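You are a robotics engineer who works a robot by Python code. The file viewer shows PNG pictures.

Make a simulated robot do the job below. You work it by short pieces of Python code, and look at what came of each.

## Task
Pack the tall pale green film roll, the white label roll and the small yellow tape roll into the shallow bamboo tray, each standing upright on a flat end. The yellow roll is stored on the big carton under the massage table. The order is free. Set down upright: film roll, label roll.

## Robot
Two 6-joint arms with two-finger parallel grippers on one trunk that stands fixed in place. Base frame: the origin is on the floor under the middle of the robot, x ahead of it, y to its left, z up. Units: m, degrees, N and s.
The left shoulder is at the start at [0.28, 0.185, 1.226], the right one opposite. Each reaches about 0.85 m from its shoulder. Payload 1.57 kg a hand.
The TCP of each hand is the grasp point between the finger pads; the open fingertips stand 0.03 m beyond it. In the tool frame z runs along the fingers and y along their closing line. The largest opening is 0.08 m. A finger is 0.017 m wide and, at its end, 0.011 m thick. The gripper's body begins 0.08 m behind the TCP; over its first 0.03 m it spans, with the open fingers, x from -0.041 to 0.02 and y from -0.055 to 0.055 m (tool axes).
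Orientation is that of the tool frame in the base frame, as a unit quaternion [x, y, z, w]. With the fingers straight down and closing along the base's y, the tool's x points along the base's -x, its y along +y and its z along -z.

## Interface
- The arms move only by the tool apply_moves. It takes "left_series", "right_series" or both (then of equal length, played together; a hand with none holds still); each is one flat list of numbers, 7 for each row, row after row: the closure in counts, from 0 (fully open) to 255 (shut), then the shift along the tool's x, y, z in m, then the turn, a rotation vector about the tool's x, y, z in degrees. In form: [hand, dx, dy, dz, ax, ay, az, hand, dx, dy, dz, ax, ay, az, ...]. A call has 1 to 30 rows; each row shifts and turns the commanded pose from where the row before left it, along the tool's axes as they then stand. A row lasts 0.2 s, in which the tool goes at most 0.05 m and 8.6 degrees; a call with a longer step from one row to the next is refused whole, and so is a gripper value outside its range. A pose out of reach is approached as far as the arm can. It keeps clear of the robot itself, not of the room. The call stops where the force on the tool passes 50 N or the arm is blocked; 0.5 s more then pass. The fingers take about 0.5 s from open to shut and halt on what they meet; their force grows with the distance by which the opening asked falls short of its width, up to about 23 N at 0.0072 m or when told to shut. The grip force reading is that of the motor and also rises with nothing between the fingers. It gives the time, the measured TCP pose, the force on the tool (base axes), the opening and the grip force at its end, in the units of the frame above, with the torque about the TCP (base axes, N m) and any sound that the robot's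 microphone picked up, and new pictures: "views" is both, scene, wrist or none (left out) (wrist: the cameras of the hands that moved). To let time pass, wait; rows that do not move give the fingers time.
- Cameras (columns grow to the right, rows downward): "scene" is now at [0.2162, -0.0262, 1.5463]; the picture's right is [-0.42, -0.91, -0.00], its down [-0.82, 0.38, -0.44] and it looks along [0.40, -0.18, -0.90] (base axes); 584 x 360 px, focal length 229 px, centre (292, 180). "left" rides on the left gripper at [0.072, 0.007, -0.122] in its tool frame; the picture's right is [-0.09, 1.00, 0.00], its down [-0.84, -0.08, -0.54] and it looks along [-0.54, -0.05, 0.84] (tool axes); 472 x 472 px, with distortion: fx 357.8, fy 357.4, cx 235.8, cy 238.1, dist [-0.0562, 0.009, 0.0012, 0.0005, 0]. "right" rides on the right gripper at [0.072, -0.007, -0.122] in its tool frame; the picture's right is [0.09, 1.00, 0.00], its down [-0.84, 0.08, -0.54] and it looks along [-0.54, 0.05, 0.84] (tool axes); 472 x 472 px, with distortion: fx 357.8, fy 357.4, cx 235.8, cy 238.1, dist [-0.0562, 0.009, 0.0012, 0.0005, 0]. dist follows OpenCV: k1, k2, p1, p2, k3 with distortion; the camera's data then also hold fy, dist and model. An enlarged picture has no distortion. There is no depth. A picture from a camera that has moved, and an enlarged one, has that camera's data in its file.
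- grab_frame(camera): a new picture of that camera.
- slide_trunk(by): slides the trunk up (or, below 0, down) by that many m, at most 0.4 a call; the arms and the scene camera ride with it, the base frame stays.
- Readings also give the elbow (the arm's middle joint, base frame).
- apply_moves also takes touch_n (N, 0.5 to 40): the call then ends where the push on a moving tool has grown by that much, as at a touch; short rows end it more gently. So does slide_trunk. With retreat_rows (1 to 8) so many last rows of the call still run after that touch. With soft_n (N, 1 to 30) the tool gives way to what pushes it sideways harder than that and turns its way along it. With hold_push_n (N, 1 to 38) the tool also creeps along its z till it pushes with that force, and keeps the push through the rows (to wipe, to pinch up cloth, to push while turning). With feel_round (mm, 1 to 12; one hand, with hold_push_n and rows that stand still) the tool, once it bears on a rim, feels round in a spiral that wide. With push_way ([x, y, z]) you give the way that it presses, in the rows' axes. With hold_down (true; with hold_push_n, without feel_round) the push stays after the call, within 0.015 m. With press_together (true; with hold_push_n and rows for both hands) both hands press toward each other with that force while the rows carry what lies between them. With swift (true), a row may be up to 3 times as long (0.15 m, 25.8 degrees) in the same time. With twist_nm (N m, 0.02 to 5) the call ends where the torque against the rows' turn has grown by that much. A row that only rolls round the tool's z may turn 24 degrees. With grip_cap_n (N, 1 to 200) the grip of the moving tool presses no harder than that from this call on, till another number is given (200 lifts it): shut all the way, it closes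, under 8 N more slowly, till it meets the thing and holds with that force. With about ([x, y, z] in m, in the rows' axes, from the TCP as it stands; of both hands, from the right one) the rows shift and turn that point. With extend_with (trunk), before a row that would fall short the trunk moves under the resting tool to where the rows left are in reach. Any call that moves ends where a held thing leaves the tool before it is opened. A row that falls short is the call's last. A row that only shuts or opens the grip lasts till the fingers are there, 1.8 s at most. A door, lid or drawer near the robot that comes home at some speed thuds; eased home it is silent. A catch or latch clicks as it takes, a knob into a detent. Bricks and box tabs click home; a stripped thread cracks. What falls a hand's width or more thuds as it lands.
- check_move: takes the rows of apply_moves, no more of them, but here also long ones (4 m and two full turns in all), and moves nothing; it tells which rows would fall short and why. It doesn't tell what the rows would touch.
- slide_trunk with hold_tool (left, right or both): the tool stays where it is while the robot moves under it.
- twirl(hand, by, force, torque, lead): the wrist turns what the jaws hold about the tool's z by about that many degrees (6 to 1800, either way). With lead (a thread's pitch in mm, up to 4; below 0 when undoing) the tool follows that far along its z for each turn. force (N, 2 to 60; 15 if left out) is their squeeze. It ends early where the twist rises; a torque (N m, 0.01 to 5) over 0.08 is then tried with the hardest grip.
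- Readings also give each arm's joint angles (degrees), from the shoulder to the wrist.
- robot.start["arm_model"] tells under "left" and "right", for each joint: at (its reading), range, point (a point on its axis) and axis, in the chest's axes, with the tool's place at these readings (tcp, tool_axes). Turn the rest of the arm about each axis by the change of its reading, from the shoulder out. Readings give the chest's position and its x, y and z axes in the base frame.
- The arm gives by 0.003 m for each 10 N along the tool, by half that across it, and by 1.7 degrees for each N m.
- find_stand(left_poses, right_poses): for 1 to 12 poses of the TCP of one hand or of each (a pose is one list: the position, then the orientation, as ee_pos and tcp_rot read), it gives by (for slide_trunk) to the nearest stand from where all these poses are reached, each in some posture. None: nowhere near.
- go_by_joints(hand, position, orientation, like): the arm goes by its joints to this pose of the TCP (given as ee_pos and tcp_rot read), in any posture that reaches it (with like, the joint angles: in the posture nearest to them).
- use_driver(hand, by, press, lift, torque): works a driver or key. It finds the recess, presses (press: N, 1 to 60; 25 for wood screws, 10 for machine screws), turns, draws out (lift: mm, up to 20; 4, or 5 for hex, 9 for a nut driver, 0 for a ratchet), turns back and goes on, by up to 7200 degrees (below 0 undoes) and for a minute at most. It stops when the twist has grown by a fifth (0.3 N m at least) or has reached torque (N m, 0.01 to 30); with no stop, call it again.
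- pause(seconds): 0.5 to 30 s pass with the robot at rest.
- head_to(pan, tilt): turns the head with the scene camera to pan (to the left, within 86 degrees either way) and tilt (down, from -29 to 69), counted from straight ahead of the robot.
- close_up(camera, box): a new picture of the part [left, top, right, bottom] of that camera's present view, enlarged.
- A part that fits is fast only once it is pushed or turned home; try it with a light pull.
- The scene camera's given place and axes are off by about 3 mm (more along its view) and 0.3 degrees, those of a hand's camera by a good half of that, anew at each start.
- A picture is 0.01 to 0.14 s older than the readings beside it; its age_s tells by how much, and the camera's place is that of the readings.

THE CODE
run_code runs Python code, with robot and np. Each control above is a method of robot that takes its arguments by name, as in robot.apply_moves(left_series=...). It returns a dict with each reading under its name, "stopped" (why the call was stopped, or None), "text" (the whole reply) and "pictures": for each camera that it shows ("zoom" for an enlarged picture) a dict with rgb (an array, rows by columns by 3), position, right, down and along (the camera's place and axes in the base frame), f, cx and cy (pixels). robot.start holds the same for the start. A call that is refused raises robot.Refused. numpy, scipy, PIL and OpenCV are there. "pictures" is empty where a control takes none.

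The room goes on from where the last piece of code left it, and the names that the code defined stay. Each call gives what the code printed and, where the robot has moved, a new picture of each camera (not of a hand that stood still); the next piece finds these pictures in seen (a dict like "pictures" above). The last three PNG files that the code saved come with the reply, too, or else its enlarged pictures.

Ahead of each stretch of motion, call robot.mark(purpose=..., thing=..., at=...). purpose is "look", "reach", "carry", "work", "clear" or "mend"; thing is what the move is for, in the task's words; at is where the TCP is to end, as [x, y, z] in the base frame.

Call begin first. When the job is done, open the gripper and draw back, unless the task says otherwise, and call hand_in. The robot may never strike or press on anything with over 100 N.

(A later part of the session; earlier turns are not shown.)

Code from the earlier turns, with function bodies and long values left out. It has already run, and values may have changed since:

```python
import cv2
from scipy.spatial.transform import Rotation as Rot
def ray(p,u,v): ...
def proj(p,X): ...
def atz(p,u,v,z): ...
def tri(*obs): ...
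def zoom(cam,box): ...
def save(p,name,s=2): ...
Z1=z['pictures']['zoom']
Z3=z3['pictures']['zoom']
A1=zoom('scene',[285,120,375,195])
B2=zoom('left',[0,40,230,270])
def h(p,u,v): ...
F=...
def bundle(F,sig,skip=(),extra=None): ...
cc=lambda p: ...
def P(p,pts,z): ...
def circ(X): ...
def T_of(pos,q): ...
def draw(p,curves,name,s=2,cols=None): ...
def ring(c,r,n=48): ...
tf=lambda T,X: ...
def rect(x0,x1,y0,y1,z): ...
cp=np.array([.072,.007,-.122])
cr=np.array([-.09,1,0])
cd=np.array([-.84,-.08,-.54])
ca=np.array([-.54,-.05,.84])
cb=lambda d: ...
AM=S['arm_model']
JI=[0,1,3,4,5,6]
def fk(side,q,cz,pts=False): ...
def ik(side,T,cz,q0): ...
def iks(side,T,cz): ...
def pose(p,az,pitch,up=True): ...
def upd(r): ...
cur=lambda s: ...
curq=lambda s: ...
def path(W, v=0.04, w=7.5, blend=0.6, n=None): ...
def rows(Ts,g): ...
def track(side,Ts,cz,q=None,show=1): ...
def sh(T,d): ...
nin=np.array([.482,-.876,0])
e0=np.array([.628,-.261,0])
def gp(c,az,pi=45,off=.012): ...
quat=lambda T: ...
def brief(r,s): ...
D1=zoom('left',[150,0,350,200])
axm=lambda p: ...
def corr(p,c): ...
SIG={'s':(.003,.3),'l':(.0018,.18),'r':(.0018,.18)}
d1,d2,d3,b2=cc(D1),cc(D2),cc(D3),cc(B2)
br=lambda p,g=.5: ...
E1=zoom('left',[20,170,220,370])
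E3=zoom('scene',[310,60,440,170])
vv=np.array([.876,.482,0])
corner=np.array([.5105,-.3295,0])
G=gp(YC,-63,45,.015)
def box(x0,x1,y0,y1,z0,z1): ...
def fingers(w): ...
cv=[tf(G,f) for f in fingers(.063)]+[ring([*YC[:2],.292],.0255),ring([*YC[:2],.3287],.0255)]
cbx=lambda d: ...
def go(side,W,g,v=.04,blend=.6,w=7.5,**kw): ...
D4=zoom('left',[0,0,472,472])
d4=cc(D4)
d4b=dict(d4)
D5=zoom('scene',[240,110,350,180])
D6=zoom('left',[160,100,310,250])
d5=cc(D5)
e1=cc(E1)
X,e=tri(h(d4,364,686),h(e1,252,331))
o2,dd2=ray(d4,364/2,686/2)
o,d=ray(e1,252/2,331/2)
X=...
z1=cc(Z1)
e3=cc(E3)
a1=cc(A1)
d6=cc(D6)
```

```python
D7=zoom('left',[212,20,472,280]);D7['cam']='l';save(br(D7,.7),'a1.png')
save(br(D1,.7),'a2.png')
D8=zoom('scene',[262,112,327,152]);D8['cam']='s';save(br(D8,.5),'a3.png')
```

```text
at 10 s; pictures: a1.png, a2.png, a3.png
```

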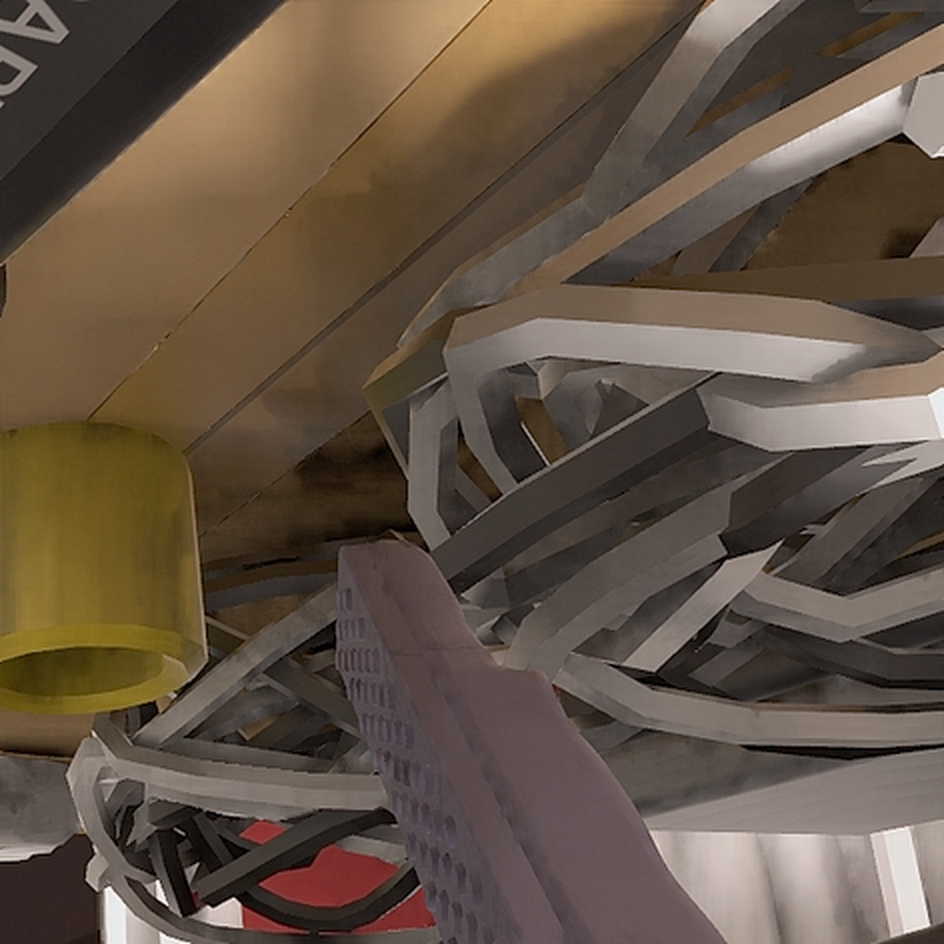

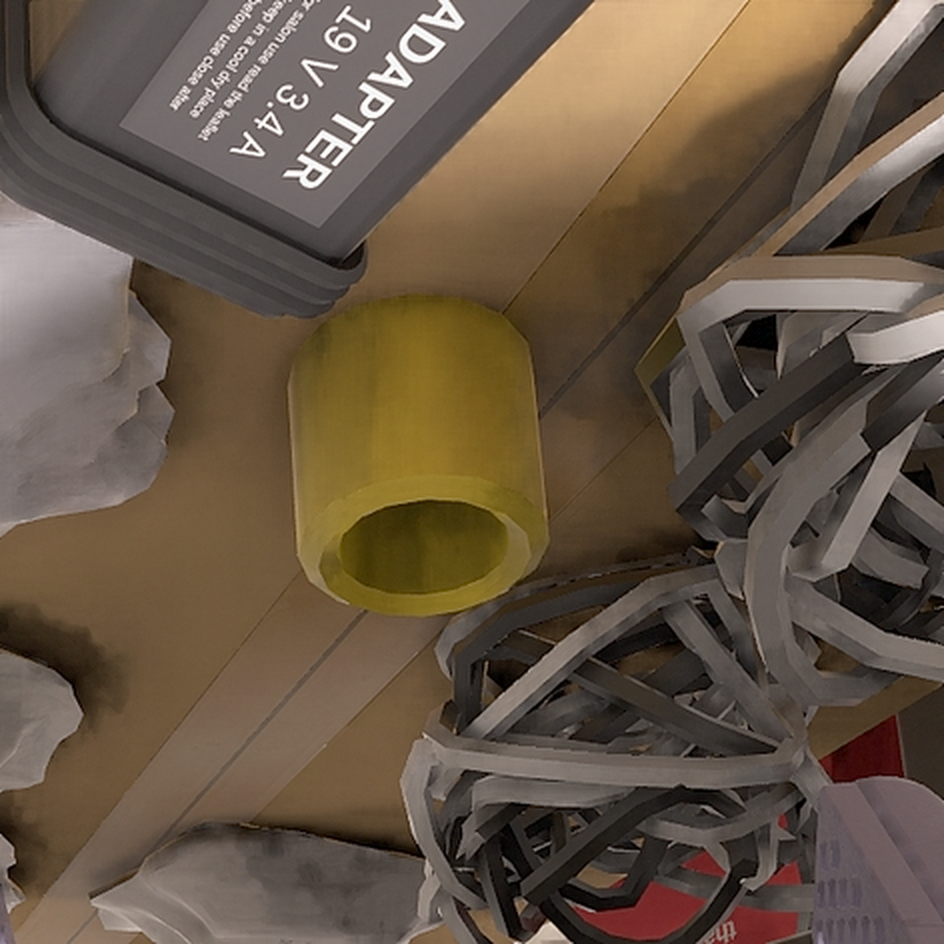

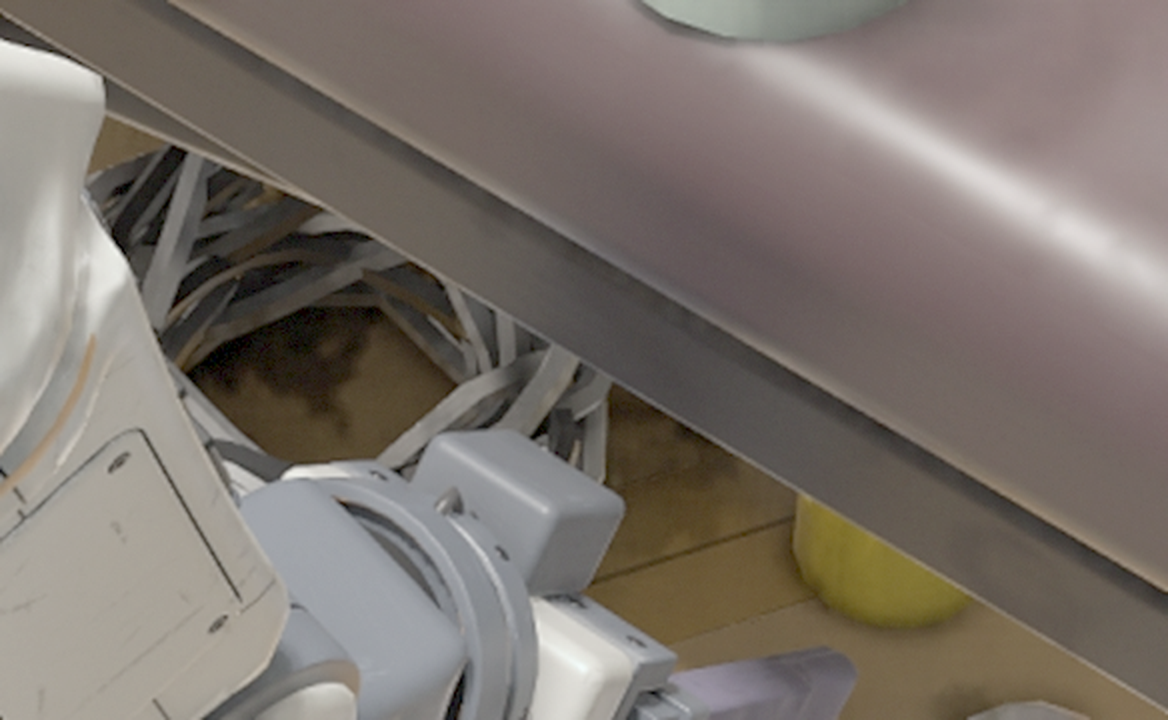

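```python
d7=cc(D7)
CB=[]
for a,b in [((679,316),(445,351)),((722,279),(536,320)),((638,372),(362,388)),((848,334),(699,391)),((857,364),(709,428)),((868,450),(725,555)),((838,85),(728,45)),((422,738),(78,738)),((830,565),(652,669)),((920,418),(781,545)),((665,428),(410,510))]:
    X,e=tri(h(d1,*a),h(d7,*b));print(a,X,e);CB.append(X)
print('white bend',tri(h(d3,727,115),h(d4,880,262)),tri(h(d1,857,364),h(d7,709,428),h(d2,470,316)))
print('label corner',tri(h(d1,321,229),h(d4,386,185)),tri(h(d1,120,124),h(d4,182,100),h(d2,618,565)))
print('band',tri(h(d1,366,262),h(d4,428,205),h(d2,603,466)))
AD=P(b2,[(580,283),(800,315),(792,420),(580,385)],.33);print(AD)
# hand surface samples
def bpts(x0,x1,y0,y1,z0,z1,n=5): return np.stack(np.meshgrid(np.linspace(x0,x1,n),np.linspace(y0,y1,n),np.linspace(z0,z1,2*n)),-1).reshape(-1,3)
def handpts(w):
    return {'cam':np.array([cp+cr*a*.014+cd*b*.014-ca*d for a in np.linspace(-1,1,5) for b in(-1,0,1) for d in(0,.01,.02)]),
    'box':bpts(-.041,0,-.016,.016,-.12,-.085),'rail':bpts(-.02,.02,-.055,.055,-.11,-.08),
    'wrist':np.vstack([ring([0,0,z_],.034 if z_>-.15 else .04 if z_>-.2 else .046,24) for z_ in np.arange(-.26,-.115,.005)]),
    'fing':np.vstack([bpts(-.0085,.0085,s*w/2,s*(w/2+.011),-.01,.03) for s in(1,-1)]+[bpts(-.011,.011,s*w/2,s*(w/2+.015),-.08,-.01) for s in(1,-1)])}
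def dq(a,b): return np.where((a>0)|(b>0),np.hypot(np.maximum(a,0),np.maximum(b,0)),np.maximum(a,b))
ac=AD.mean(0);ax=(AD[2]-AD[3]+AD[1]-AD[0]);ax/=np.linalg.norm(ax);ay=np.cross([0,0,1],ax)
def obst(X):
    u=(X-e0)@nin
    return {'rail':dq(.044-u,.45-X[:,2]),'frame':dq(-u,.493-X[:,2]),
    'adapter':dq(dq(np.abs((X-ac)@ax)-.055,np.abs((X-ac)@ay)-.027),X[:,2]-np.where((X-ac)@ax<-.033,.334,.33)),
    'cable':dq(np.hypot(X[:,0]-.806,X[:,1]+.235)-.08,X[:,2]-.335)}
def clear(T,w=.064):
    o={}
    for k,Xh in handpts(w).items():
        for n_,d in obst(tf(T,Xh)).items():
            if d.min()<.016:o[k+'-'+n_]=round(float(d.min())*1000)
    return o
for az in(-63,-70,-76,-80,-84):
    for pi in(34,36,38,40):
        print(az,pi,clear(gp([.7228,-.3605,.314],az,pi,.016)))
```

```text
(679, 316) [ 0.7317 -0.2577  0.3189] [0.0001, 0.0001]
(722, 279) [ 0.7257 -0.2371  0.3289] [0.0003, 0.0003]
(638, 372) [ 0.7468 -0.2933  0.3013] [0.0, 0.0]
(848, 334) [ 0.7509 -0.2378  0.3326] [0.0002, 0.0002]
(857, 364) [ 0.7541 -0.2399  0.3359] [0.0003, 0.0003]
(868, 450) [ 0.7551 -0.2414  0.3514] [0.0001, 0.0001]
(838, 85) [ 0.7351 -0.2157  0.3087] [0.0, 0.0]
(422, 738) [ 0.7438 -0.4044  0.3303] [0.0017, 0.0017]
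(830, 565) [ 0.7628 -0.2618  0.3591] [0.0011, 0.0011]
(920, 418) [ 0.7588 -0.2348  0.3509] [0.0019, 0.0019]
(665, 428) [ 0.7303 -0.2651  0.3374] [0.0009, 0.0009]
white bend (array([ 0.767 , -0.2248,  0.3313]), [0.0079, 0.0079]) (array([ 0.7506, -0.237 ,  0.3382]), [0.001, 0.0005, 0.0006])
label corner (array([ 0.6599, -0.2486,  0.3287]), [0.0003, 0.0003]) (array([ 0.6265, -0.2454,  0.3228]), [0.0018, 0.0008, 0.0013])
band (array([ 0.6718, -0.2604,  0.3216]), [0.001, 0.0006, 0.0015])
[[ 0.6104 -0.2602  0.33  ]
 [ 0.6354 -0.1552  0.33  ]
 [ 0.6869 -0.1675  0.33  ]
 [ 0.6592 -0.2721  0.33  ]]
-63 34 {'cam-adapter': -14, 'fing-cable': 7}
-63 36 {'cam-adapter': -8, 'fing-cable': 8}
-63 38 {'cam-adapter': -3, 'wrist-frame': 15, 'fing-cable': 9}
-63 40 {'cam-adapter': 3, 'wrist-rail': 13, 'wrist-frame': 7, 'fing-cable': 9}
-70 34 {'cam-adapter': -13, 'fing-cable': 3}
-70 36 {'cam-adapter': -8, 'fing-cable': 5}
-70 38 {'cam-adapter': -3, 'wrist-frame': 13, 'fing-cable': 6}
-70 40 {'cam-adapter': 3, 'wrist-rail': 12, 'wrist-frame': 5, 'fing-cable': 7}
-76 34 {'cam-adapter': -6, 'fing-cable': 2}
-76 36 {'cam-adapter': -6, 'fing-cable': 4}
-76 38 {'cam-adapter': -1, 'wrist-rail': 16, 'wrist-frame': 10, 'fing-cable': 5}
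-76 40 {'cam-adapter': 4, 'wrist-rail': 11, 'wrist-frame': 2, 'fing-cable': 6}
-80 34 {'cam-adapter': 4, 'cam-cable': 13, 'fing-cable': 2}
-80 36 {'cam-adapter': 5, 'cam-cable': 13, 'wrist-frame': 15, 'fing-cable': 4}
-80 38 {'cam-adapter': 5, 'cam-cable': 13, 'wrist-rail': 12, 'wrist-frame': 8, 'fing-cable': 5}
-80 40 {'cam-adapter': 8, 'cam-cable': 13, 'wrist-rail': 8, 'wrist-frame': 1, 'fing-cable': 6}
-84 34 {'cam-adapter': 15, 'cam-cable': 3, 'fing-cable': 2}
-84 36 {'cam-cable': 3, 'wrist-rail': 14, 'wrist-frame': 13, 'fing-cable': 4}
-84 38 {'cam-cable': 3, 'wrist-rail': 9, 'wrist-frame': 5, 'fing-cable': 6}
-84 40 {'cam-cable': 2, 'wrist-rail': 4, 'wrist-frame': -2, 'fing-cable': 7}
at 10 s; pictures: none, as the robot has not moved
```

```python
def frames(side,q,cz):
    m=AM[side];T=np.eye(4);T[:3,3]=[.2803,-.001,cz];A=[];PP=[]
    for k,j in enumerate(JI):
        p=np.array(m['point'][j]);a=np.array(m['axis'][j],float);a/=np.linalg.norm(a)
        PP.append(tf(T,p)[0]);A.append(T[:3,:3]@a)
        R=cv2.Rodrigues(a*np.radians(q[k]-m['at'][j]))[0];M=np.eye(4);M[:3,:3]=R;M[:3,3]=p-R@p;T=T@M
    def fr(y,z):
        M=np.eye(4);M[:3,:3]=np.stack([np.cross(y,z),y,z],1);M[:3,3]=PP[4];return M
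    return fr(A[4],-A[5]),fr(A[4],-A[3])
def drum(y,r): return ring([0,0,0],r,24)[:,[0,2,1]]+[0,y,0]
def wcurves(q,cz):
    W,Fo=frames('left',q,cz)
    return [tf(W,drum(.034,.027)),tf(W,drum(-.034,.027)),tf(W,box(-.027,.027,-.03,.03,.03,.075)),tf(Fo,box(-.03,.03,-.032,.032,-.15,-.02))]
qq,_=ik('left',cur('left'),.8282,curq('left'))
d5b=dict(d5);d5b['rgb']=br(d5,.7);draw(d5b,wcurves(qq,.8282)+[tf(cur('left'),x) for x in [cbx(0),cbx(.02),ring([0,0,-.13],.034)]],'a1.png')
qq,_=ik('left',T_of([0.6319,-0.1758,0.4793],[0.484,0.786,-0.2,0.327]),.8282,[-38,66,113,-25,-44,0])
draw(d2,wcurves(qq,.8282),'a2.png')
_ob=obst
def clear(T,cz,w=.064,thr=.018):
    q,e=ik('left',T,cz,[-44,90,55,-70,-25,50]);W,Fo=frames('left',q,cz)
    HP={k:tf(T,v) for k,v in handpts(w).items() if k!='wrist'}
    HP['wrist']=np.vstack([tf(T,ring([0,0,z_],.034,24)) for z_ in(-.12,-.13,-.14,-.148)]+[tf(W,drum(y,.028)) for y in(-.034,0,.034)]+[tf(W,bpts(-.027,.027,-.03,.03,.03,.075))])
    HP['fore']=tf(Fo,bpts(-.03,.03,-.032,.032,-.15,-.02))
    o={}
    for k,X in HP.items():
        ob=obst(X);ob['cable']=np.minimum(ob['cable'],dq(np.hypot(X[:,0]-.806,X[:,1]+.235)-.056,X[:,2]-.362))
        for n_,d in ob.items():
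            if d.min()<thr:o[k+'-'+n_]=round(float(d.min())*1000)
    return np.round(q),round(e,3),o
for cz in(.72,):
  for az,pi in[(-52,40),(-56,40),(-60,40),(-60,41),(-66,40),(-80,36),(-80,37),(-82,35),(-82,36),(-82,37)]:
        print(cz,az,pi,*clear(gp([.7228,-.3605,.317],az,pi,.019),cz))
print(P(d7,[(340,545),(205,565),(400,533)],.293),P(d1,[(560,565),(440,640),(690,550)],.293))
```

```text
0.72 -52 40 [-51.  87.  61.  -4. -18.   3.] 0.0 {'cam-adapter': 8, 'box-rail': 12, 'fing-cable': 16, 'wrist-rail': 11}
0.72 -56 40 [-49.  87.  61. -17. -18.  12.] 0.0 {'cam-adapter': 8, 'box-rail': 12, 'fing-cable': 14, 'wrist-rail': 12, 'wrist-frame': 18}
0.72 -60 40 [-48.  87.  60. -30. -19.  21.] 0.0 {'cam-adapter': 8, 'box-rail': 12, 'fing-cable': 12, 'wrist-rail': 12, 'wrist-frame': 14}
0.72 -60 41 [-48.  87.  59. -33. -17.  23.] 0.0 {'cam-adapter': 10, 'box-rail': 11, 'fing-cable': 12, 'wrist-rail': 9, 'wrist-frame': 9}
0.72 -66 40 [-46.  88.  57. -49. -21.  34.] 0.0 {'cam-adapter': 8, 'box-rail': 12, 'rail-cable': 17, 'fing-cable': 10, 'wrist-rail': 12, 'wrist-frame': 10}
0.72 -80 36 [-41.  94.  47. -78. -32.  50.] 0.0 {'cam-adapter': 4, 'cam-cable': 14, 'rail-cable': -3, 'fing-cable': 5, 'wrist-rail': 18}
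0.72 -80 37 [-41.  93.  47. -80. -31.  52.] 0.0 {'cam-adapter': 4, 'cam-cable': 14, 'box-rail': 17, 'rail-cable': -1, 'fing-cable': 6, 'wrist-rail': 15, 'wrist-frame': 16}
0.72 -82 35 [-40.  95.  44. -81. -34.  52.] 0.0 {'cam-adapter': 10, 'cam-cable': 9, 'rail-cable': -5, 'fing-cable': 4}
0.72 -82 36 [-40.  95.  44. -83. -33.  54.] 0.0 {'cam-adapter': 10, 'cam-cable': 9, 'rail-cable': -3, 'fing-cable': 5, 'wrist-rail': 17}
0.72 -82 37 [-40.  95.  44. -85. -32.  56.] 0.0 {'cam-adapter': 10, 'cam-cable': 9, 'box-rail': 17, 'rail-cable': -1, 'fing-cable': 6, 'wrist-rail': 14, 'wrist-frame': 15}
[[ 0.7924 -0.3635  0.293 ]
 [ 0.7674 -0.3821  0.293 ]
 [ 0.802  -0.3541  0.293 ]] [[ 0.7736 -0.3742  0.293 ]
 [ 0.7598 -0.4179  0.293 ]
 [ 0.8023 -0.3582  0.293 ]]
at 10 s; pictures: a1.png, a2.png
```

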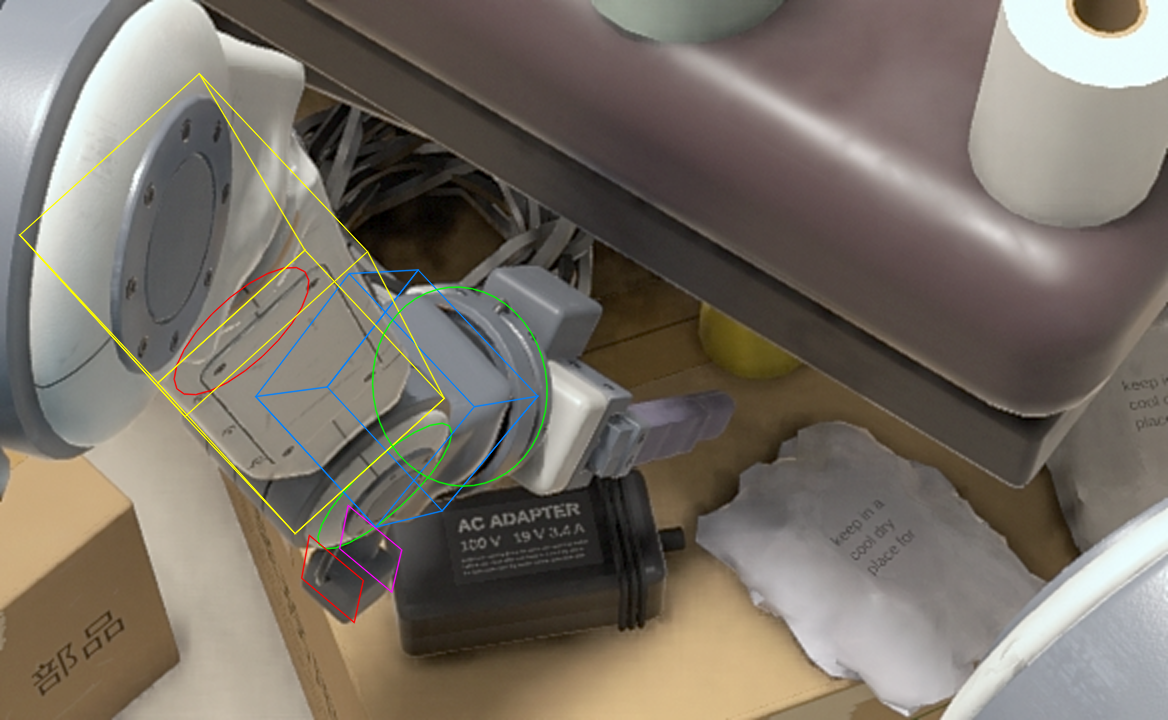

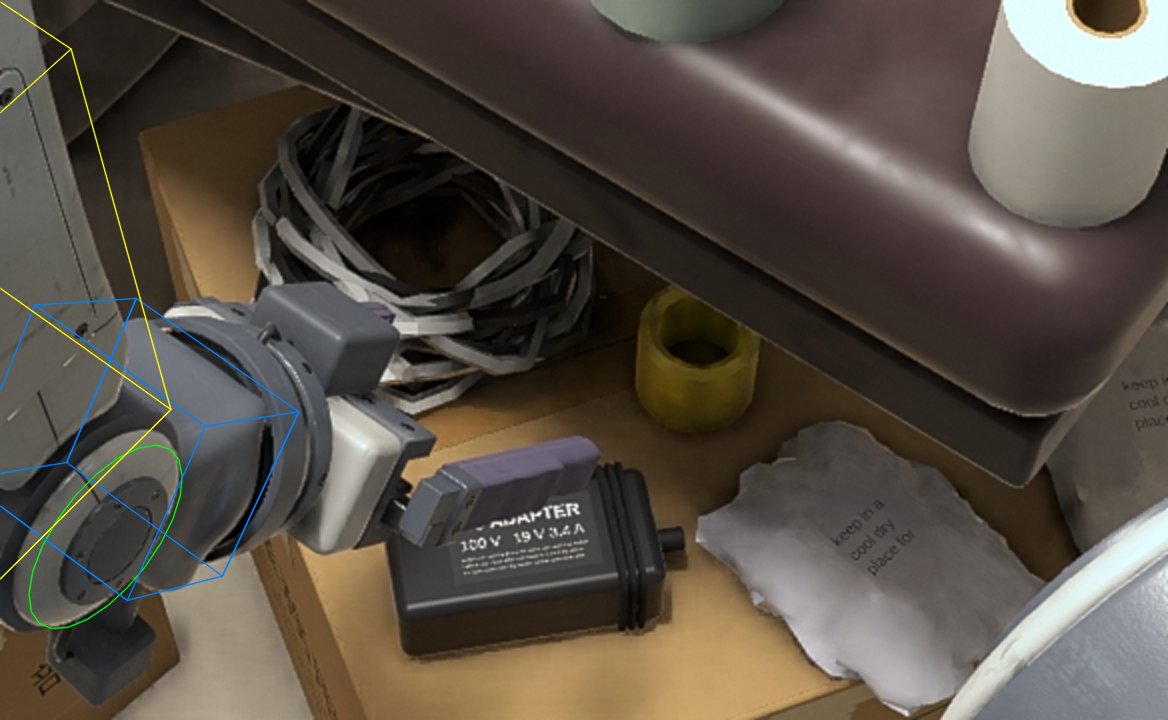

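```python
YC=np.array([.7228,-.3605,.3165]);G=gp(YC,-58,40.3,.019)
WP=sh(G,-.045*G[:3,2]+[0,0,-.002])
for T in path([cur('left'),WP,G],v=.015): print(T[:3,3],*clear(T,.738))
robot.mark(purpose='reach',thing='small yellow tape roll',at=G[:3,3].tolist())
r=upd(robot.slide_trunk(by=-.09,hold_tool='left'));brief(r,'left')
D9=zoom('left',[0,0,472,472]);D9['cam']='l';d9=cc(D9)
cv=[tf(G,f) for f in fingers(.064)]+[ring([*YC[:2],.2905],.0255),ring([*YC[:2],.3287],.0255)]
d9['rgb']=br(d9,.6);draw(d9,cv,'a1.png')
print(robot.check_move(left_series=rows(path([cur('left'),WP,G],v=.015),51))['text'])
```

```text
[ 0.6829 -0.2696  0.3726] [-43.  74.  87. -31. -28.  14.] 0.0 {'fing-cable': 11}
[ 0.6834 -0.2714  0.372 ] [-43.  74.  87. -31. -28.  14.] 0.0 {'fing-cable': 10}
[ 0.686  -0.2805  0.3689] [-44.  75.  84. -28. -27.  13.] 0.0 {'box-frame': 17, 'fing-cable': 8}
[ 0.6898 -0.294   0.3644] [-46.  77.  81. -25. -27.  12.] 0.0 {'box-frame': 17, 'fing-cable': 8}
[ 0.6937 -0.3077  0.3597] [-47.  80.  77. -21. -26.  11.] 0.0 {'box-rail': 8, 'fing-cable': 13}
[ 0.6982 -0.3201  0.3538] [-48.  82.  73. -19. -25.  11.] 0.0 {'box-rail': 5, 'fing-cable': 16}
[ 0.7041 -0.3306  0.3452] [-48.  85.  68. -20. -23.  12.] 0.0 {'box-rail': 4, 'fing-cable': 14, 'wrist-rail': 16, 'wrist-frame': 18}
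[ 0.7103 -0.3405  0.336 ] [-48.  88.  61. -22. -20.  15.] 0.0 {'cam-adapter': 15, 'box-rail': 5, 'fing-cable': 13, 'wrist-rail': 11, 'wrist-frame': 16}
[ 0.7143 -0.347   0.33  ] [-48.  90.  57. -24. -18.  17.] 0.0 {'cam-adapter': 9, 'box-rail': 11, 'fing-cable': 13, 'wrist-rail': 11, 'wrist-frame': 15}
[ 0.7151 -0.3482  0.3288] [-48.  91.  56. -25. -18.  18.] 0.0 {'cam-adapter': 8, 'box-rail': 12, 'fing-cable': 13, 'wrist-rail': 11, 'wrist-frame': 14}
stopped  None  t  11.8  ee_pos=[0.6833, -0.2698, 0.3727]  tcp_rot=[0.482, 0.788, -0.2, 0.326]  force=[-0.1, -0.3, -0.1]  torque=[0.0, 0.03, -0.02]  grip_width=0.0642  grip_force=0.0  joint angles=[-43.5, 73.9, 0.0, 86.8, -30.7, -27.4, 13.9]  [0.28, -0.0001, 0.7375]
every row is in reach
at 12 s; pictures: scene, right, a1.png
```

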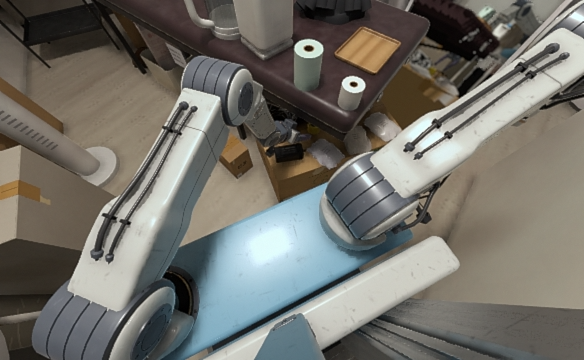

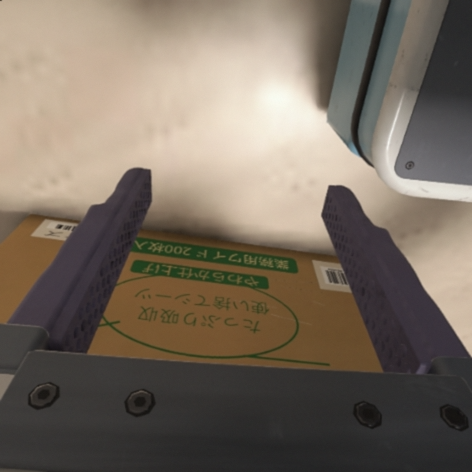

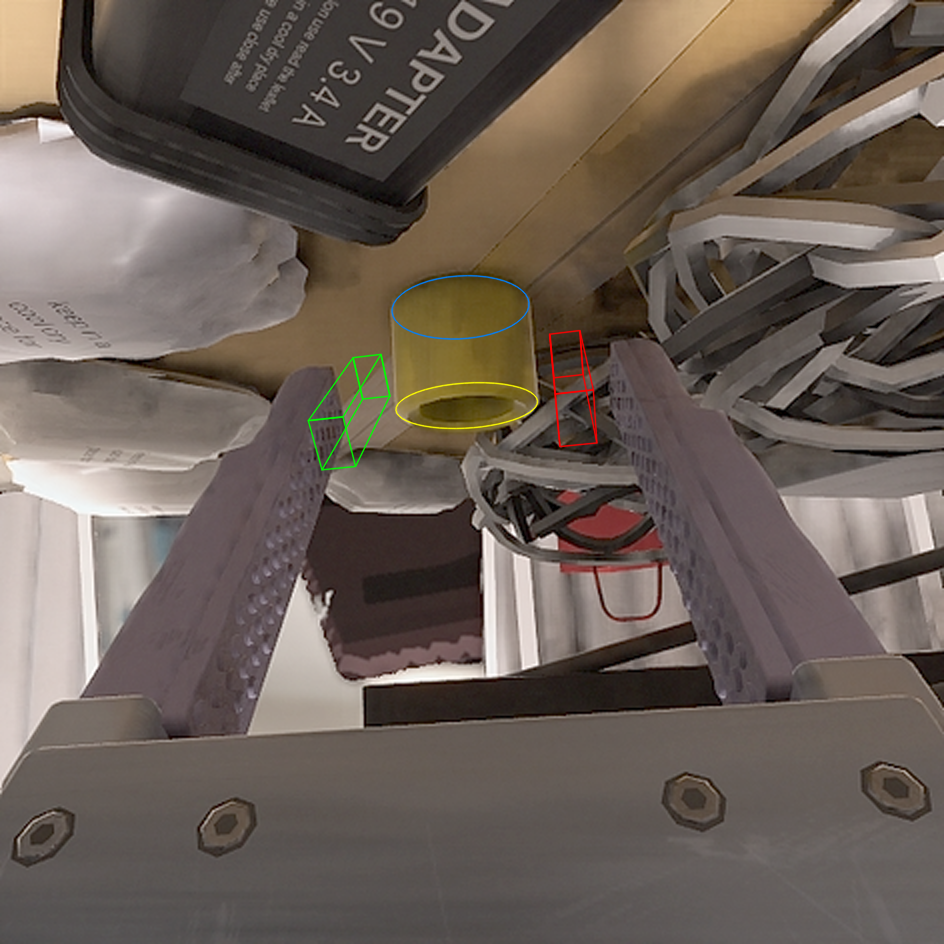

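```python
WP=sh(G,-.045*G[:3,2]+[0,0,-.014]-.002*vv)
for T in path([cur('left'),WP,G],v=.015): print(T[:3,3],*clear(T,.738))
r=go('left',[WP,G],51,v=.012,touch_n=5)
D9=zoom('left',[0,0,472,472]);D9['cam']='l';d9=cc(D9);d9['rgb']=br(d9,.6);draw(d9,cv,'a1.png')
D10=zoom('scene',[240,100,350,170]);save(br(D10,.6),'a2.png')
```

```text
[ 0.6833 -0.2698  0.3727] [-43.  74.  87. -31. -28.  14.] 0.0 {'fing-cable': 11}
[ 0.6837 -0.2714  0.3718] [-43.  74.  87. -31. -27.  14.] 0.0 {'fing-cable': 10}
[ 0.6856 -0.2797  0.367 ] [-44.  76.  84. -28. -27.  13.] 0.0 {'fing-cable': 7}
[ 0.6886 -0.2922  0.3598] [-45.  78.  81. -25. -27.  12.] 0.0 {'fing-cable': 8}
[ 0.6916 -0.3047  0.3527] [-47.  80.  77. -22. -27.  11.] 0.0 {'box-rail': 15, 'fing-cable': 11}
[ 0.6951 -0.317   0.3457] [-48.  83.  73. -19. -26.  10.] 0.0 {'box-rail': 13, 'fing-cable': 14}
[ 0.7013 -0.3285  0.3394] [-48.  85.  68. -19. -24.  11.] 0.0 {'box-rail': 10, 'fing-cable': 12}
[ 0.709  -0.3396  0.3334] [-48.  88.  61. -22. -20.  14.] 0.0 {'cam-adapter': 13, 'box-rail': 8, 'fing-cable': 12, 'wrist-rail': 14}
[ 0.7142 -0.3468  0.3295] [-48.  90.  57. -24. -18.  17.] 0.0 {'cam-adapter': 9, 'box-rail': 12, 'fing-cable': 13, 'wrist-rail': 12, 'wrist-frame': 15}
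[ 0.7151 -0.3482  0.3288] [-48.  91.  56. -25. -18.  18.] 0.0 {'cam-adapter': 8, 'box-rail': 12, 'fing-cable': 13, 'wrist-rail': 11, 'wrist-frame': 14}
stopped  None  t  16.4  ee_pos=[0.7128, -0.3471, 0.3265]  tcp_rot=[0.438, 0.795, -0.201, 0.367]  force=[-0.4, 0.2, -0.2]  torque=[0.02, 0.01, 0.01]  grip_width=0.0642  grip_force=0.1  joint angles=[-48.6, 90.8, 0.0, 55.9, -23.7, -17.3, 16.7]  [0.2801, -0.0001, 0.7375]
rows 11 err [-0.0023  0.0011 -0.0023] [0.2279 0.0145 0.3459] None
at 16 s; pictures: scene, left, a1.png, a2.png
```

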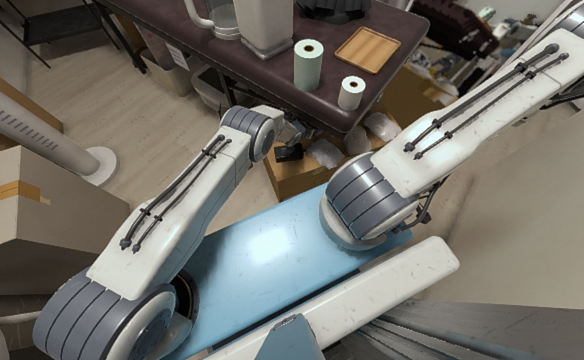

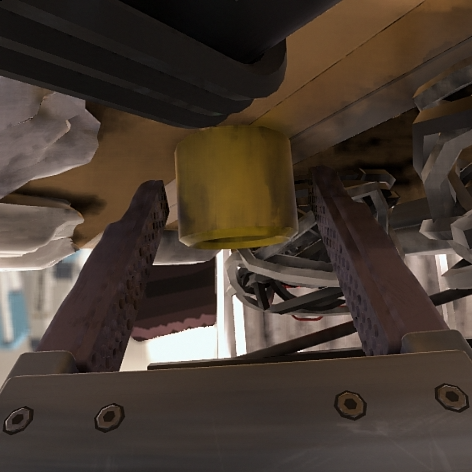

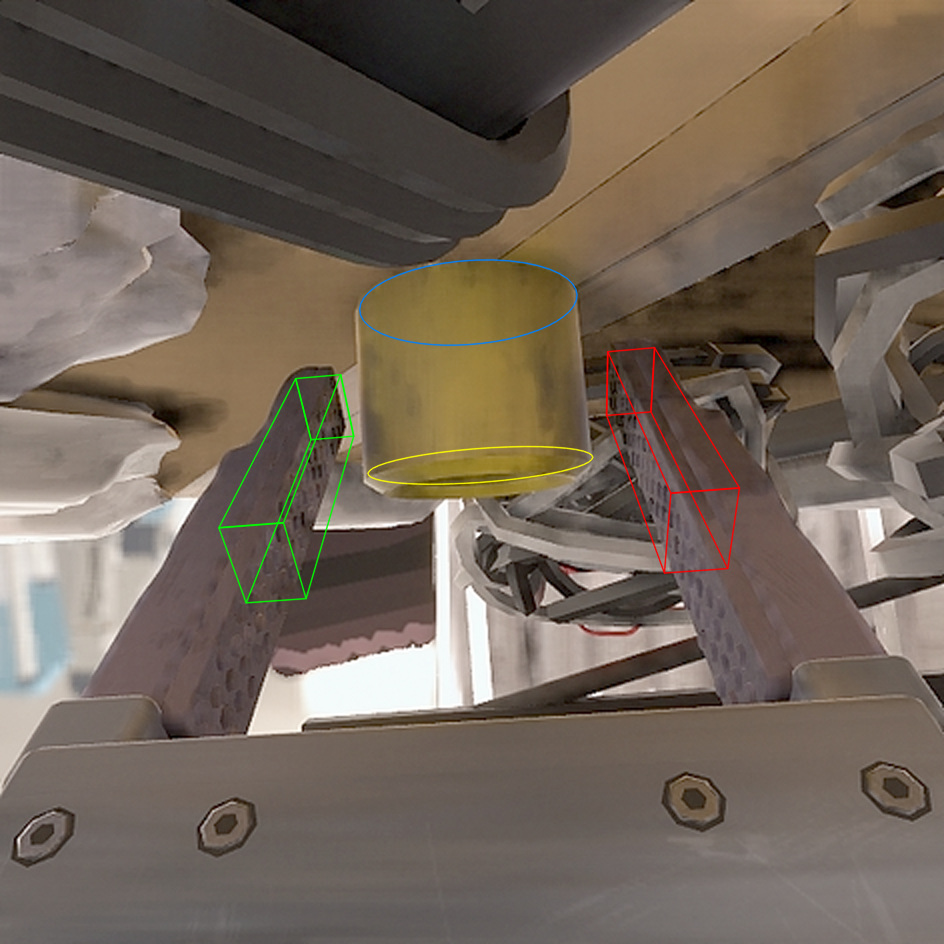

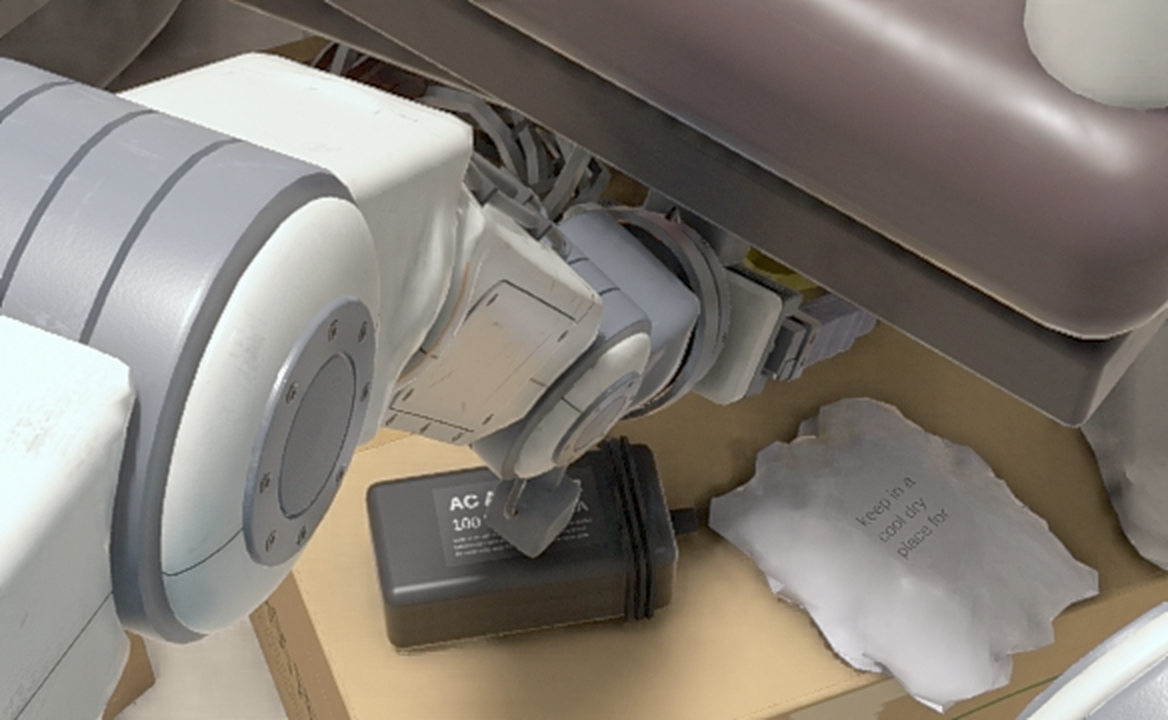

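```python
T=cur('left')
ser=rows([T,sh(T,[.0026,-.0018,.001])],51)+[255,0,0,0,0,0,0]
r=upd(robot.apply_moves(left_series=ser,grip_cap_n=14));print(r['text'])
TG=cur('left');print(clear(TG,.7375,.05))
```

```text
t: 17.5
left_ee_pos: [0.7177, -0.3496, 0.3275]
left_tcp_rot: [0.439, 0.795, -0.201, 0.367]
left_force: [0.7, -0.6, 0.6]
left_torque: [0.04, 0.0, 0.02]
left_grip_width: 0.0509
left_grip_force: 13.2
left_joint angles: [-48.5, 91.2, 0.0, 54.5, -25.3, -16.4, 18.3]
left_elbow: [0.4955, -0.0604, 0.6966]
right_ee_pos: [0.3008, -0.3872, 0.3666]
right_tcp_rot: [0.0, 1.0, 0.0, 0.0]
right_force: [0.3, -0.5, 0.7]
right_torque: [0.02, 0.02, 0.02]
right_grip_width: 0.0799
right_grip_force: 0.1
right_joint angles: [84.3, 60.8, 0.0, 146.2, 0.0, -27.0, -84.3]
right_elbow: [0.3101, -0.4887, 0.8648]
left joints allow a turn about the tool's z of: [190.0, -150.0]
trunk travel left (down, up): [-0.331, 0.659]
chest position: [0.2801, -0.0001, 0.7375]
chest axes: [[1.0, 0.0, -0.0001], [0.0, 1.0, 0.0001], [0.0001, -0.0001, 1.0]]
head pan, tilt: [-24.9, 64.0]
(array([-48.,  91.,  55., -25., -16.,  18.]), np.float64(0.0), {'cam-adapter': 7, 'box-rail': 13, 'wrist-rail': 9, 'wrist-frame': 13})
at 17 s; pictures: scene, left
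```

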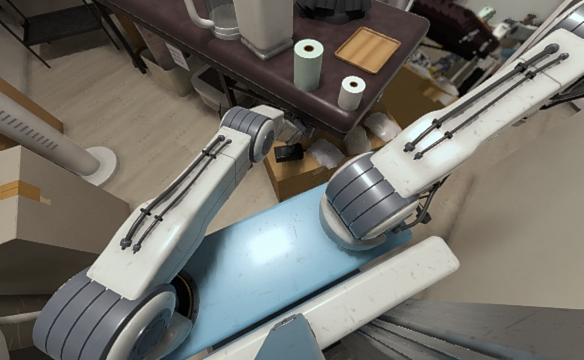

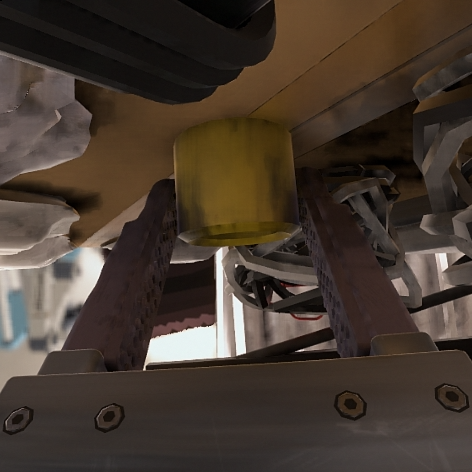

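```python
HOLD0=seen['left']
K1=zoom('scene',[318,18,418,80]);K1['cam']='s';save(K1,'a1.png')
K2=zoom('scene',[262,36,392,116]);K2['cam']='s';save(K2,'a2.png')
save(Z3['rgb'][300:440,20:240],'a3.png',5)
```

```text
at 17 s; pictures: a1.png, a2.png, a3.png
```

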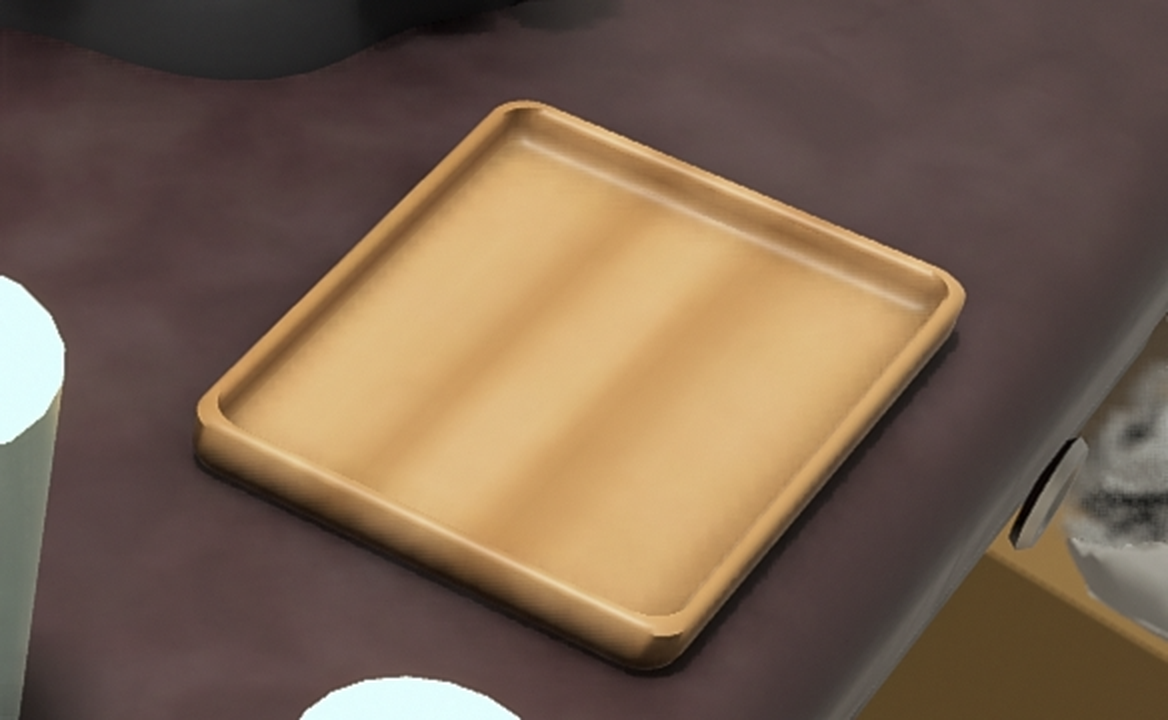

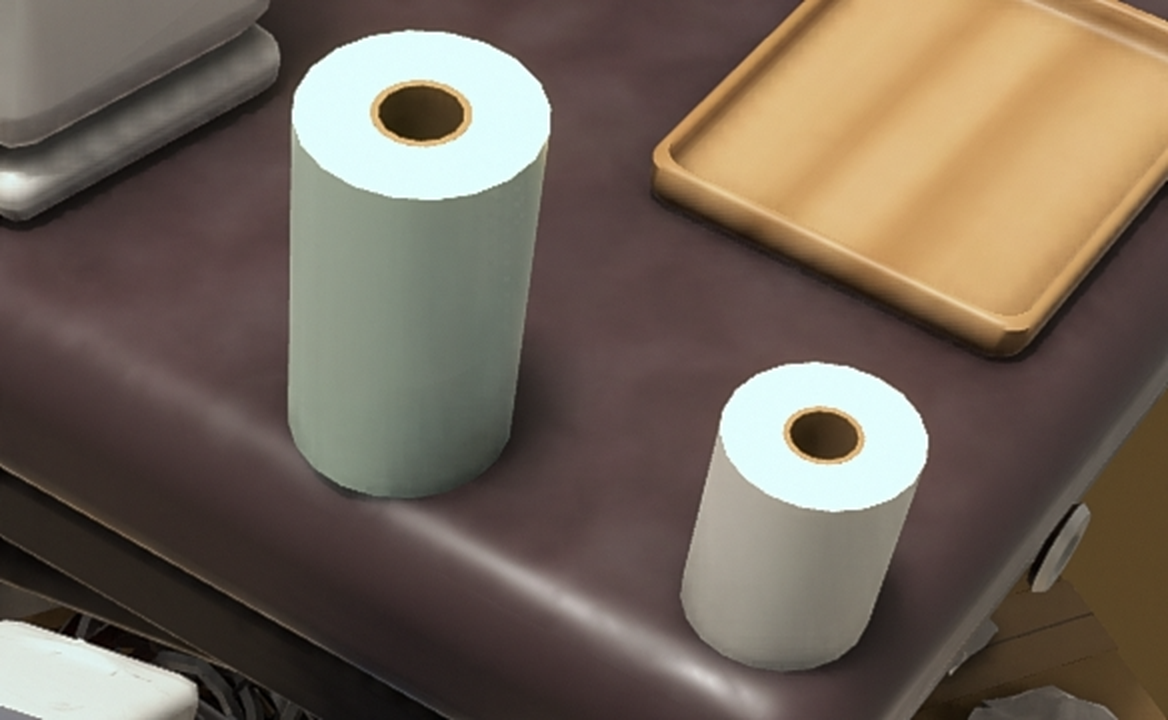

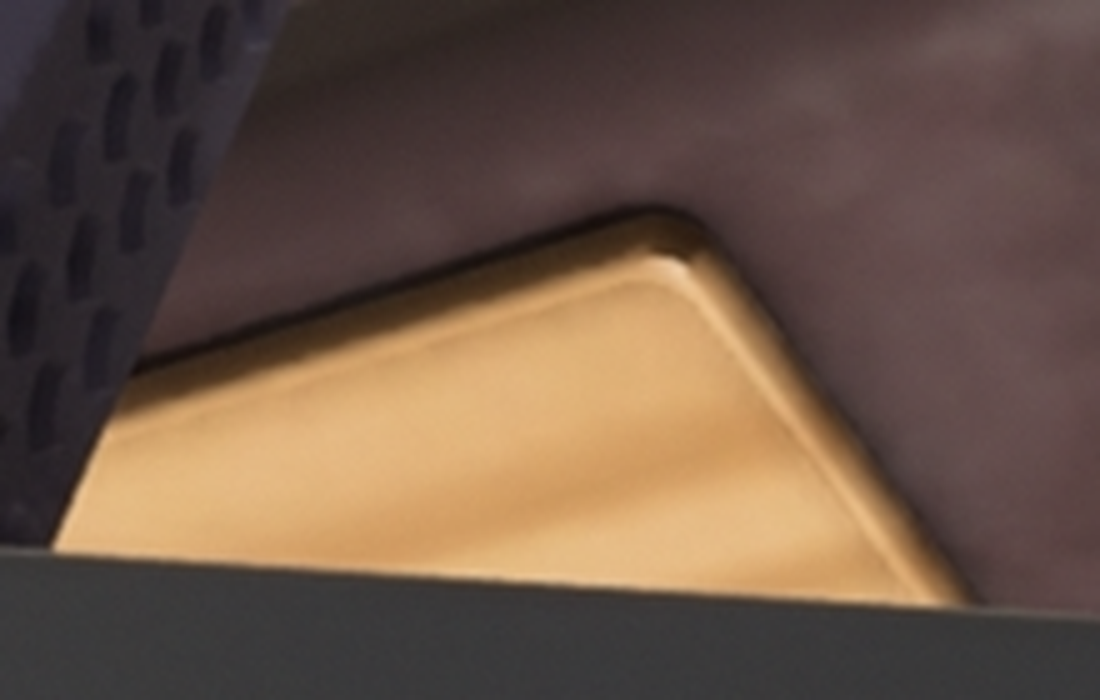

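```python
F['green']+=[h(E3,138,127),h(K2,421,113)]
F['white']+=[h(E3,393,331),h(K2,824,435)]
F['tc1']=[h(K1,668,633),h(E3,521,241),(Z3,20+672/5,300+262/5),h(A1,691,394)]
F['tc0']=[h(K1,208,409),h(E3,296,128),h(B2,89,822),h(A1,473,259)]
F['tc2']=[h(K1,956,293),h(E3,674,58),h(A1,855,180)]
F['tc3']=[h(K1,520,105),h(A1,640,56)]
F.pop('trayc',None)
C=bundle(F,SIG,skip=('frame','plug','papertxt','tc0','tc2','tc3'),extra=lambda P:[P['cbot'][2]/0.003])
k1,k2=cc(K1),cc(K2)
PT={k:tri(*[(cc(p),u,v) for p,u,v in o])[0] for k,o in F.items()}
for z_ in(.596,.6,.604):
    print(z_,circ(P(k2,[(289,420),(325,478),(395,497),(470,478),(511,430)],z_)),circ(P(k2,[(681,595),(715,652),(780,671),(840,657),(866,625)],z_)))
print(circ(P(k2,[(291,112),(551,115),(420,30),(425,199)],PT['green'][2])),circ(P(k2,[(719,428),(928,442),(818,363),(835,511)],PT['white'][2])))
```

```text
s [-0.0017  0.0016 -0.0023] [-0.2783  0.1448  0.1723]
l [0.0007 0.0005 0.001 ] [-0.0236 -0.0061 -0.0212]
r [-0.0016  0.0006  0.0005] [-0.0767 -0.0415  0.0093]
seam [ 0.7539 -0.1405  0.2901] [0.0004, 0.0002, 0.0003]
tape [ 0.7295 -0.1394  0.2913] [0.0006, 0.0004, 0.0006]
tape2 [ 0.7785 -0.1426  0.2897] [0.0003, 0.0001, 0.0002]
R [ 0.6535 -0.2391  0.3297] [0.0006, 0.0001, 0.0002, 0.0009, 0.001]
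cbot [ 0.5653 -0.1297 -0.0012] [0.0003, 0.0003]
frame [ 0.5109 -0.3302  0.4959] [0.0009, 0.0003, 0.001]
green [ 0.6733 -0.2846  0.6979] [0.0004, 0.0004, 0.0003, 0.0004]
white [ 0.5585 -0.3509  0.6585] [0.0003, 0.0002, 0.0001, 0.0003]
sbox [ 0.8367 -0.0899  0.1634] [0.0006, 0.0006]
sseam [ 0.9091 -0.0622  0.1662] [0.0007, 0.0007]
paper [ 0.5262 -0.3288  0.298 ] [0.0, 0.0]
paper2 [ 0.6357 -0.2886  0.2979] [0.0008, 0.0008]
papertxt [ 0.5929 -0.3452  0.3232] [0.0015, 0.0012, 0.0005, 0.0004]
plug [ 0.6318 -0.2798  0.314 ] [0.0011, 0.0011]
ytop [ 0.7128 -0.3266  0.3279] [0.0009, 0.0009]
tc1 [ 0.6134 -0.4682  0.611 ] [0.0008, 0.0009, 0.0002, 0.0002]
tc0 [ 0.7284 -0.4077  0.6119] [0.0009, 0.0015, 0.0008, 0.0002]
tc2 [ 0.6885 -0.6103  0.6105] [0.0003, 0.0004, 0.0003]
tc3 [ 0.8051 -0.55    0.6105] [0.0003, 0.0003]
0.596 (array([ 0.6756, -0.2853,  0.035 ]), np.float64(0.0007361354801274367)) (array([ 0.5597, -0.3521,  0.0278]), np.float64(0.0003335769520858428))
0.6 (array([ 0.6716, -0.283 ,  0.0347]), np.float64(0.0007297733414679333)) (array([ 0.5567, -0.3492,  0.0276]), np.float64(0.00033069397327091174))
0.604 (array([ 0.6676, -0.2808,  0.0344]), np.float64(0.0007234112026723791)) (array([ 0.5537, -0.3464,  0.0273]), np.float64(0.0003278109945285407))
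(array([ 0.6733, -0.2842,  0.0348]), np.float64(6.806436990584169e-05)) (array([ 0.5581, -0.3504,  0.0279]), np.float64(0.0001525609789540562))
at 17 s; pictures: none, as the robot has not moved
```

```python
TC=P(k1,[(208,409),(520,105),(956,293),(668,627)],.612);tc=TC.mean(0);tu=TC[1]-TC[0]+TC[2]-TC[3];tu/=np.linalg.norm(tu);tv=np.cross([0,0,1],tu)
uv=lambda X:np.stack([(np.atleast_2d(X)-tc)@tu,(np.atleast_2d(X)-tc)@tv],1)
print(tc,tu,tv)
print('outer',uv(P(k1,[(340,262),(750,189)],.611)))
print('inner rim',uv(P(k1,[(300,455),(560,579),(750,535),(900,355)],.612)))
for z_ in(.601,.603):print('floor',uv(P(k1,[(600,183),(850,287),(300,368),(450,218)],z_)))
from scipy.optimize import minimize
RR=[.0258,.0279,.0349];HU,HV=.078,.0625
def gaps(x):
    p=x[:6].reshape(3,2);o=[]
    for i in range(3):
        o+=[HU-RR[i]-p[i,0],HU-RR[i]+p[i,0],HV-RR[i]-p[i,1],HV-RR[i]+p[i,1]]
        for j in range(i):o.append(np.linalg.norm(p[i]-p[j])-RR[i]-RR[j])
    return np.array(o)
for x0 in([-.045,-.03,-.02,.025,.034,-.018,0],[-.015,-.03,-.045,.025,.034,.018,0]):
    s=minimize(lambda x:-x[6],x0,constraints={'type':'ineq','fun':lambda x:gaps(x)-x[6]});print(s.x)
```

```text
[ 0.7081 -0.5082  0.612 ] [ 0.4638 -0.886   0.    ] [ 0.886   0.4638 -0.    ]
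outer [[-0.0069  0.07  ]
 [ 0.0864 -0.0017]]
inner rim [[-0.0797  0.0377]
 [-0.0799 -0.0365]
 [-0.0378 -0.066 ]
 [ 0.0467 -0.0649]]
floor [[ 0.0803  0.0372]
 [ 0.0815 -0.038 ]
 [-0.0363  0.0619]
 [ 0.042   0.0623]]
floor [[ 0.0771  0.0361]
 [ 0.0783 -0.0388]
 [-0.039   0.0607]
 [ 0.0389  0.0611]]
[-0.0443 -0.0288 -0.0179  0.0267  0.0352 -0.0197  0.0079]
[-0.0141 -0.0286 -0.042   0.0265  0.035   0.0195  0.0081]
at 17 s; pictures: none, as the robot has not moved
```

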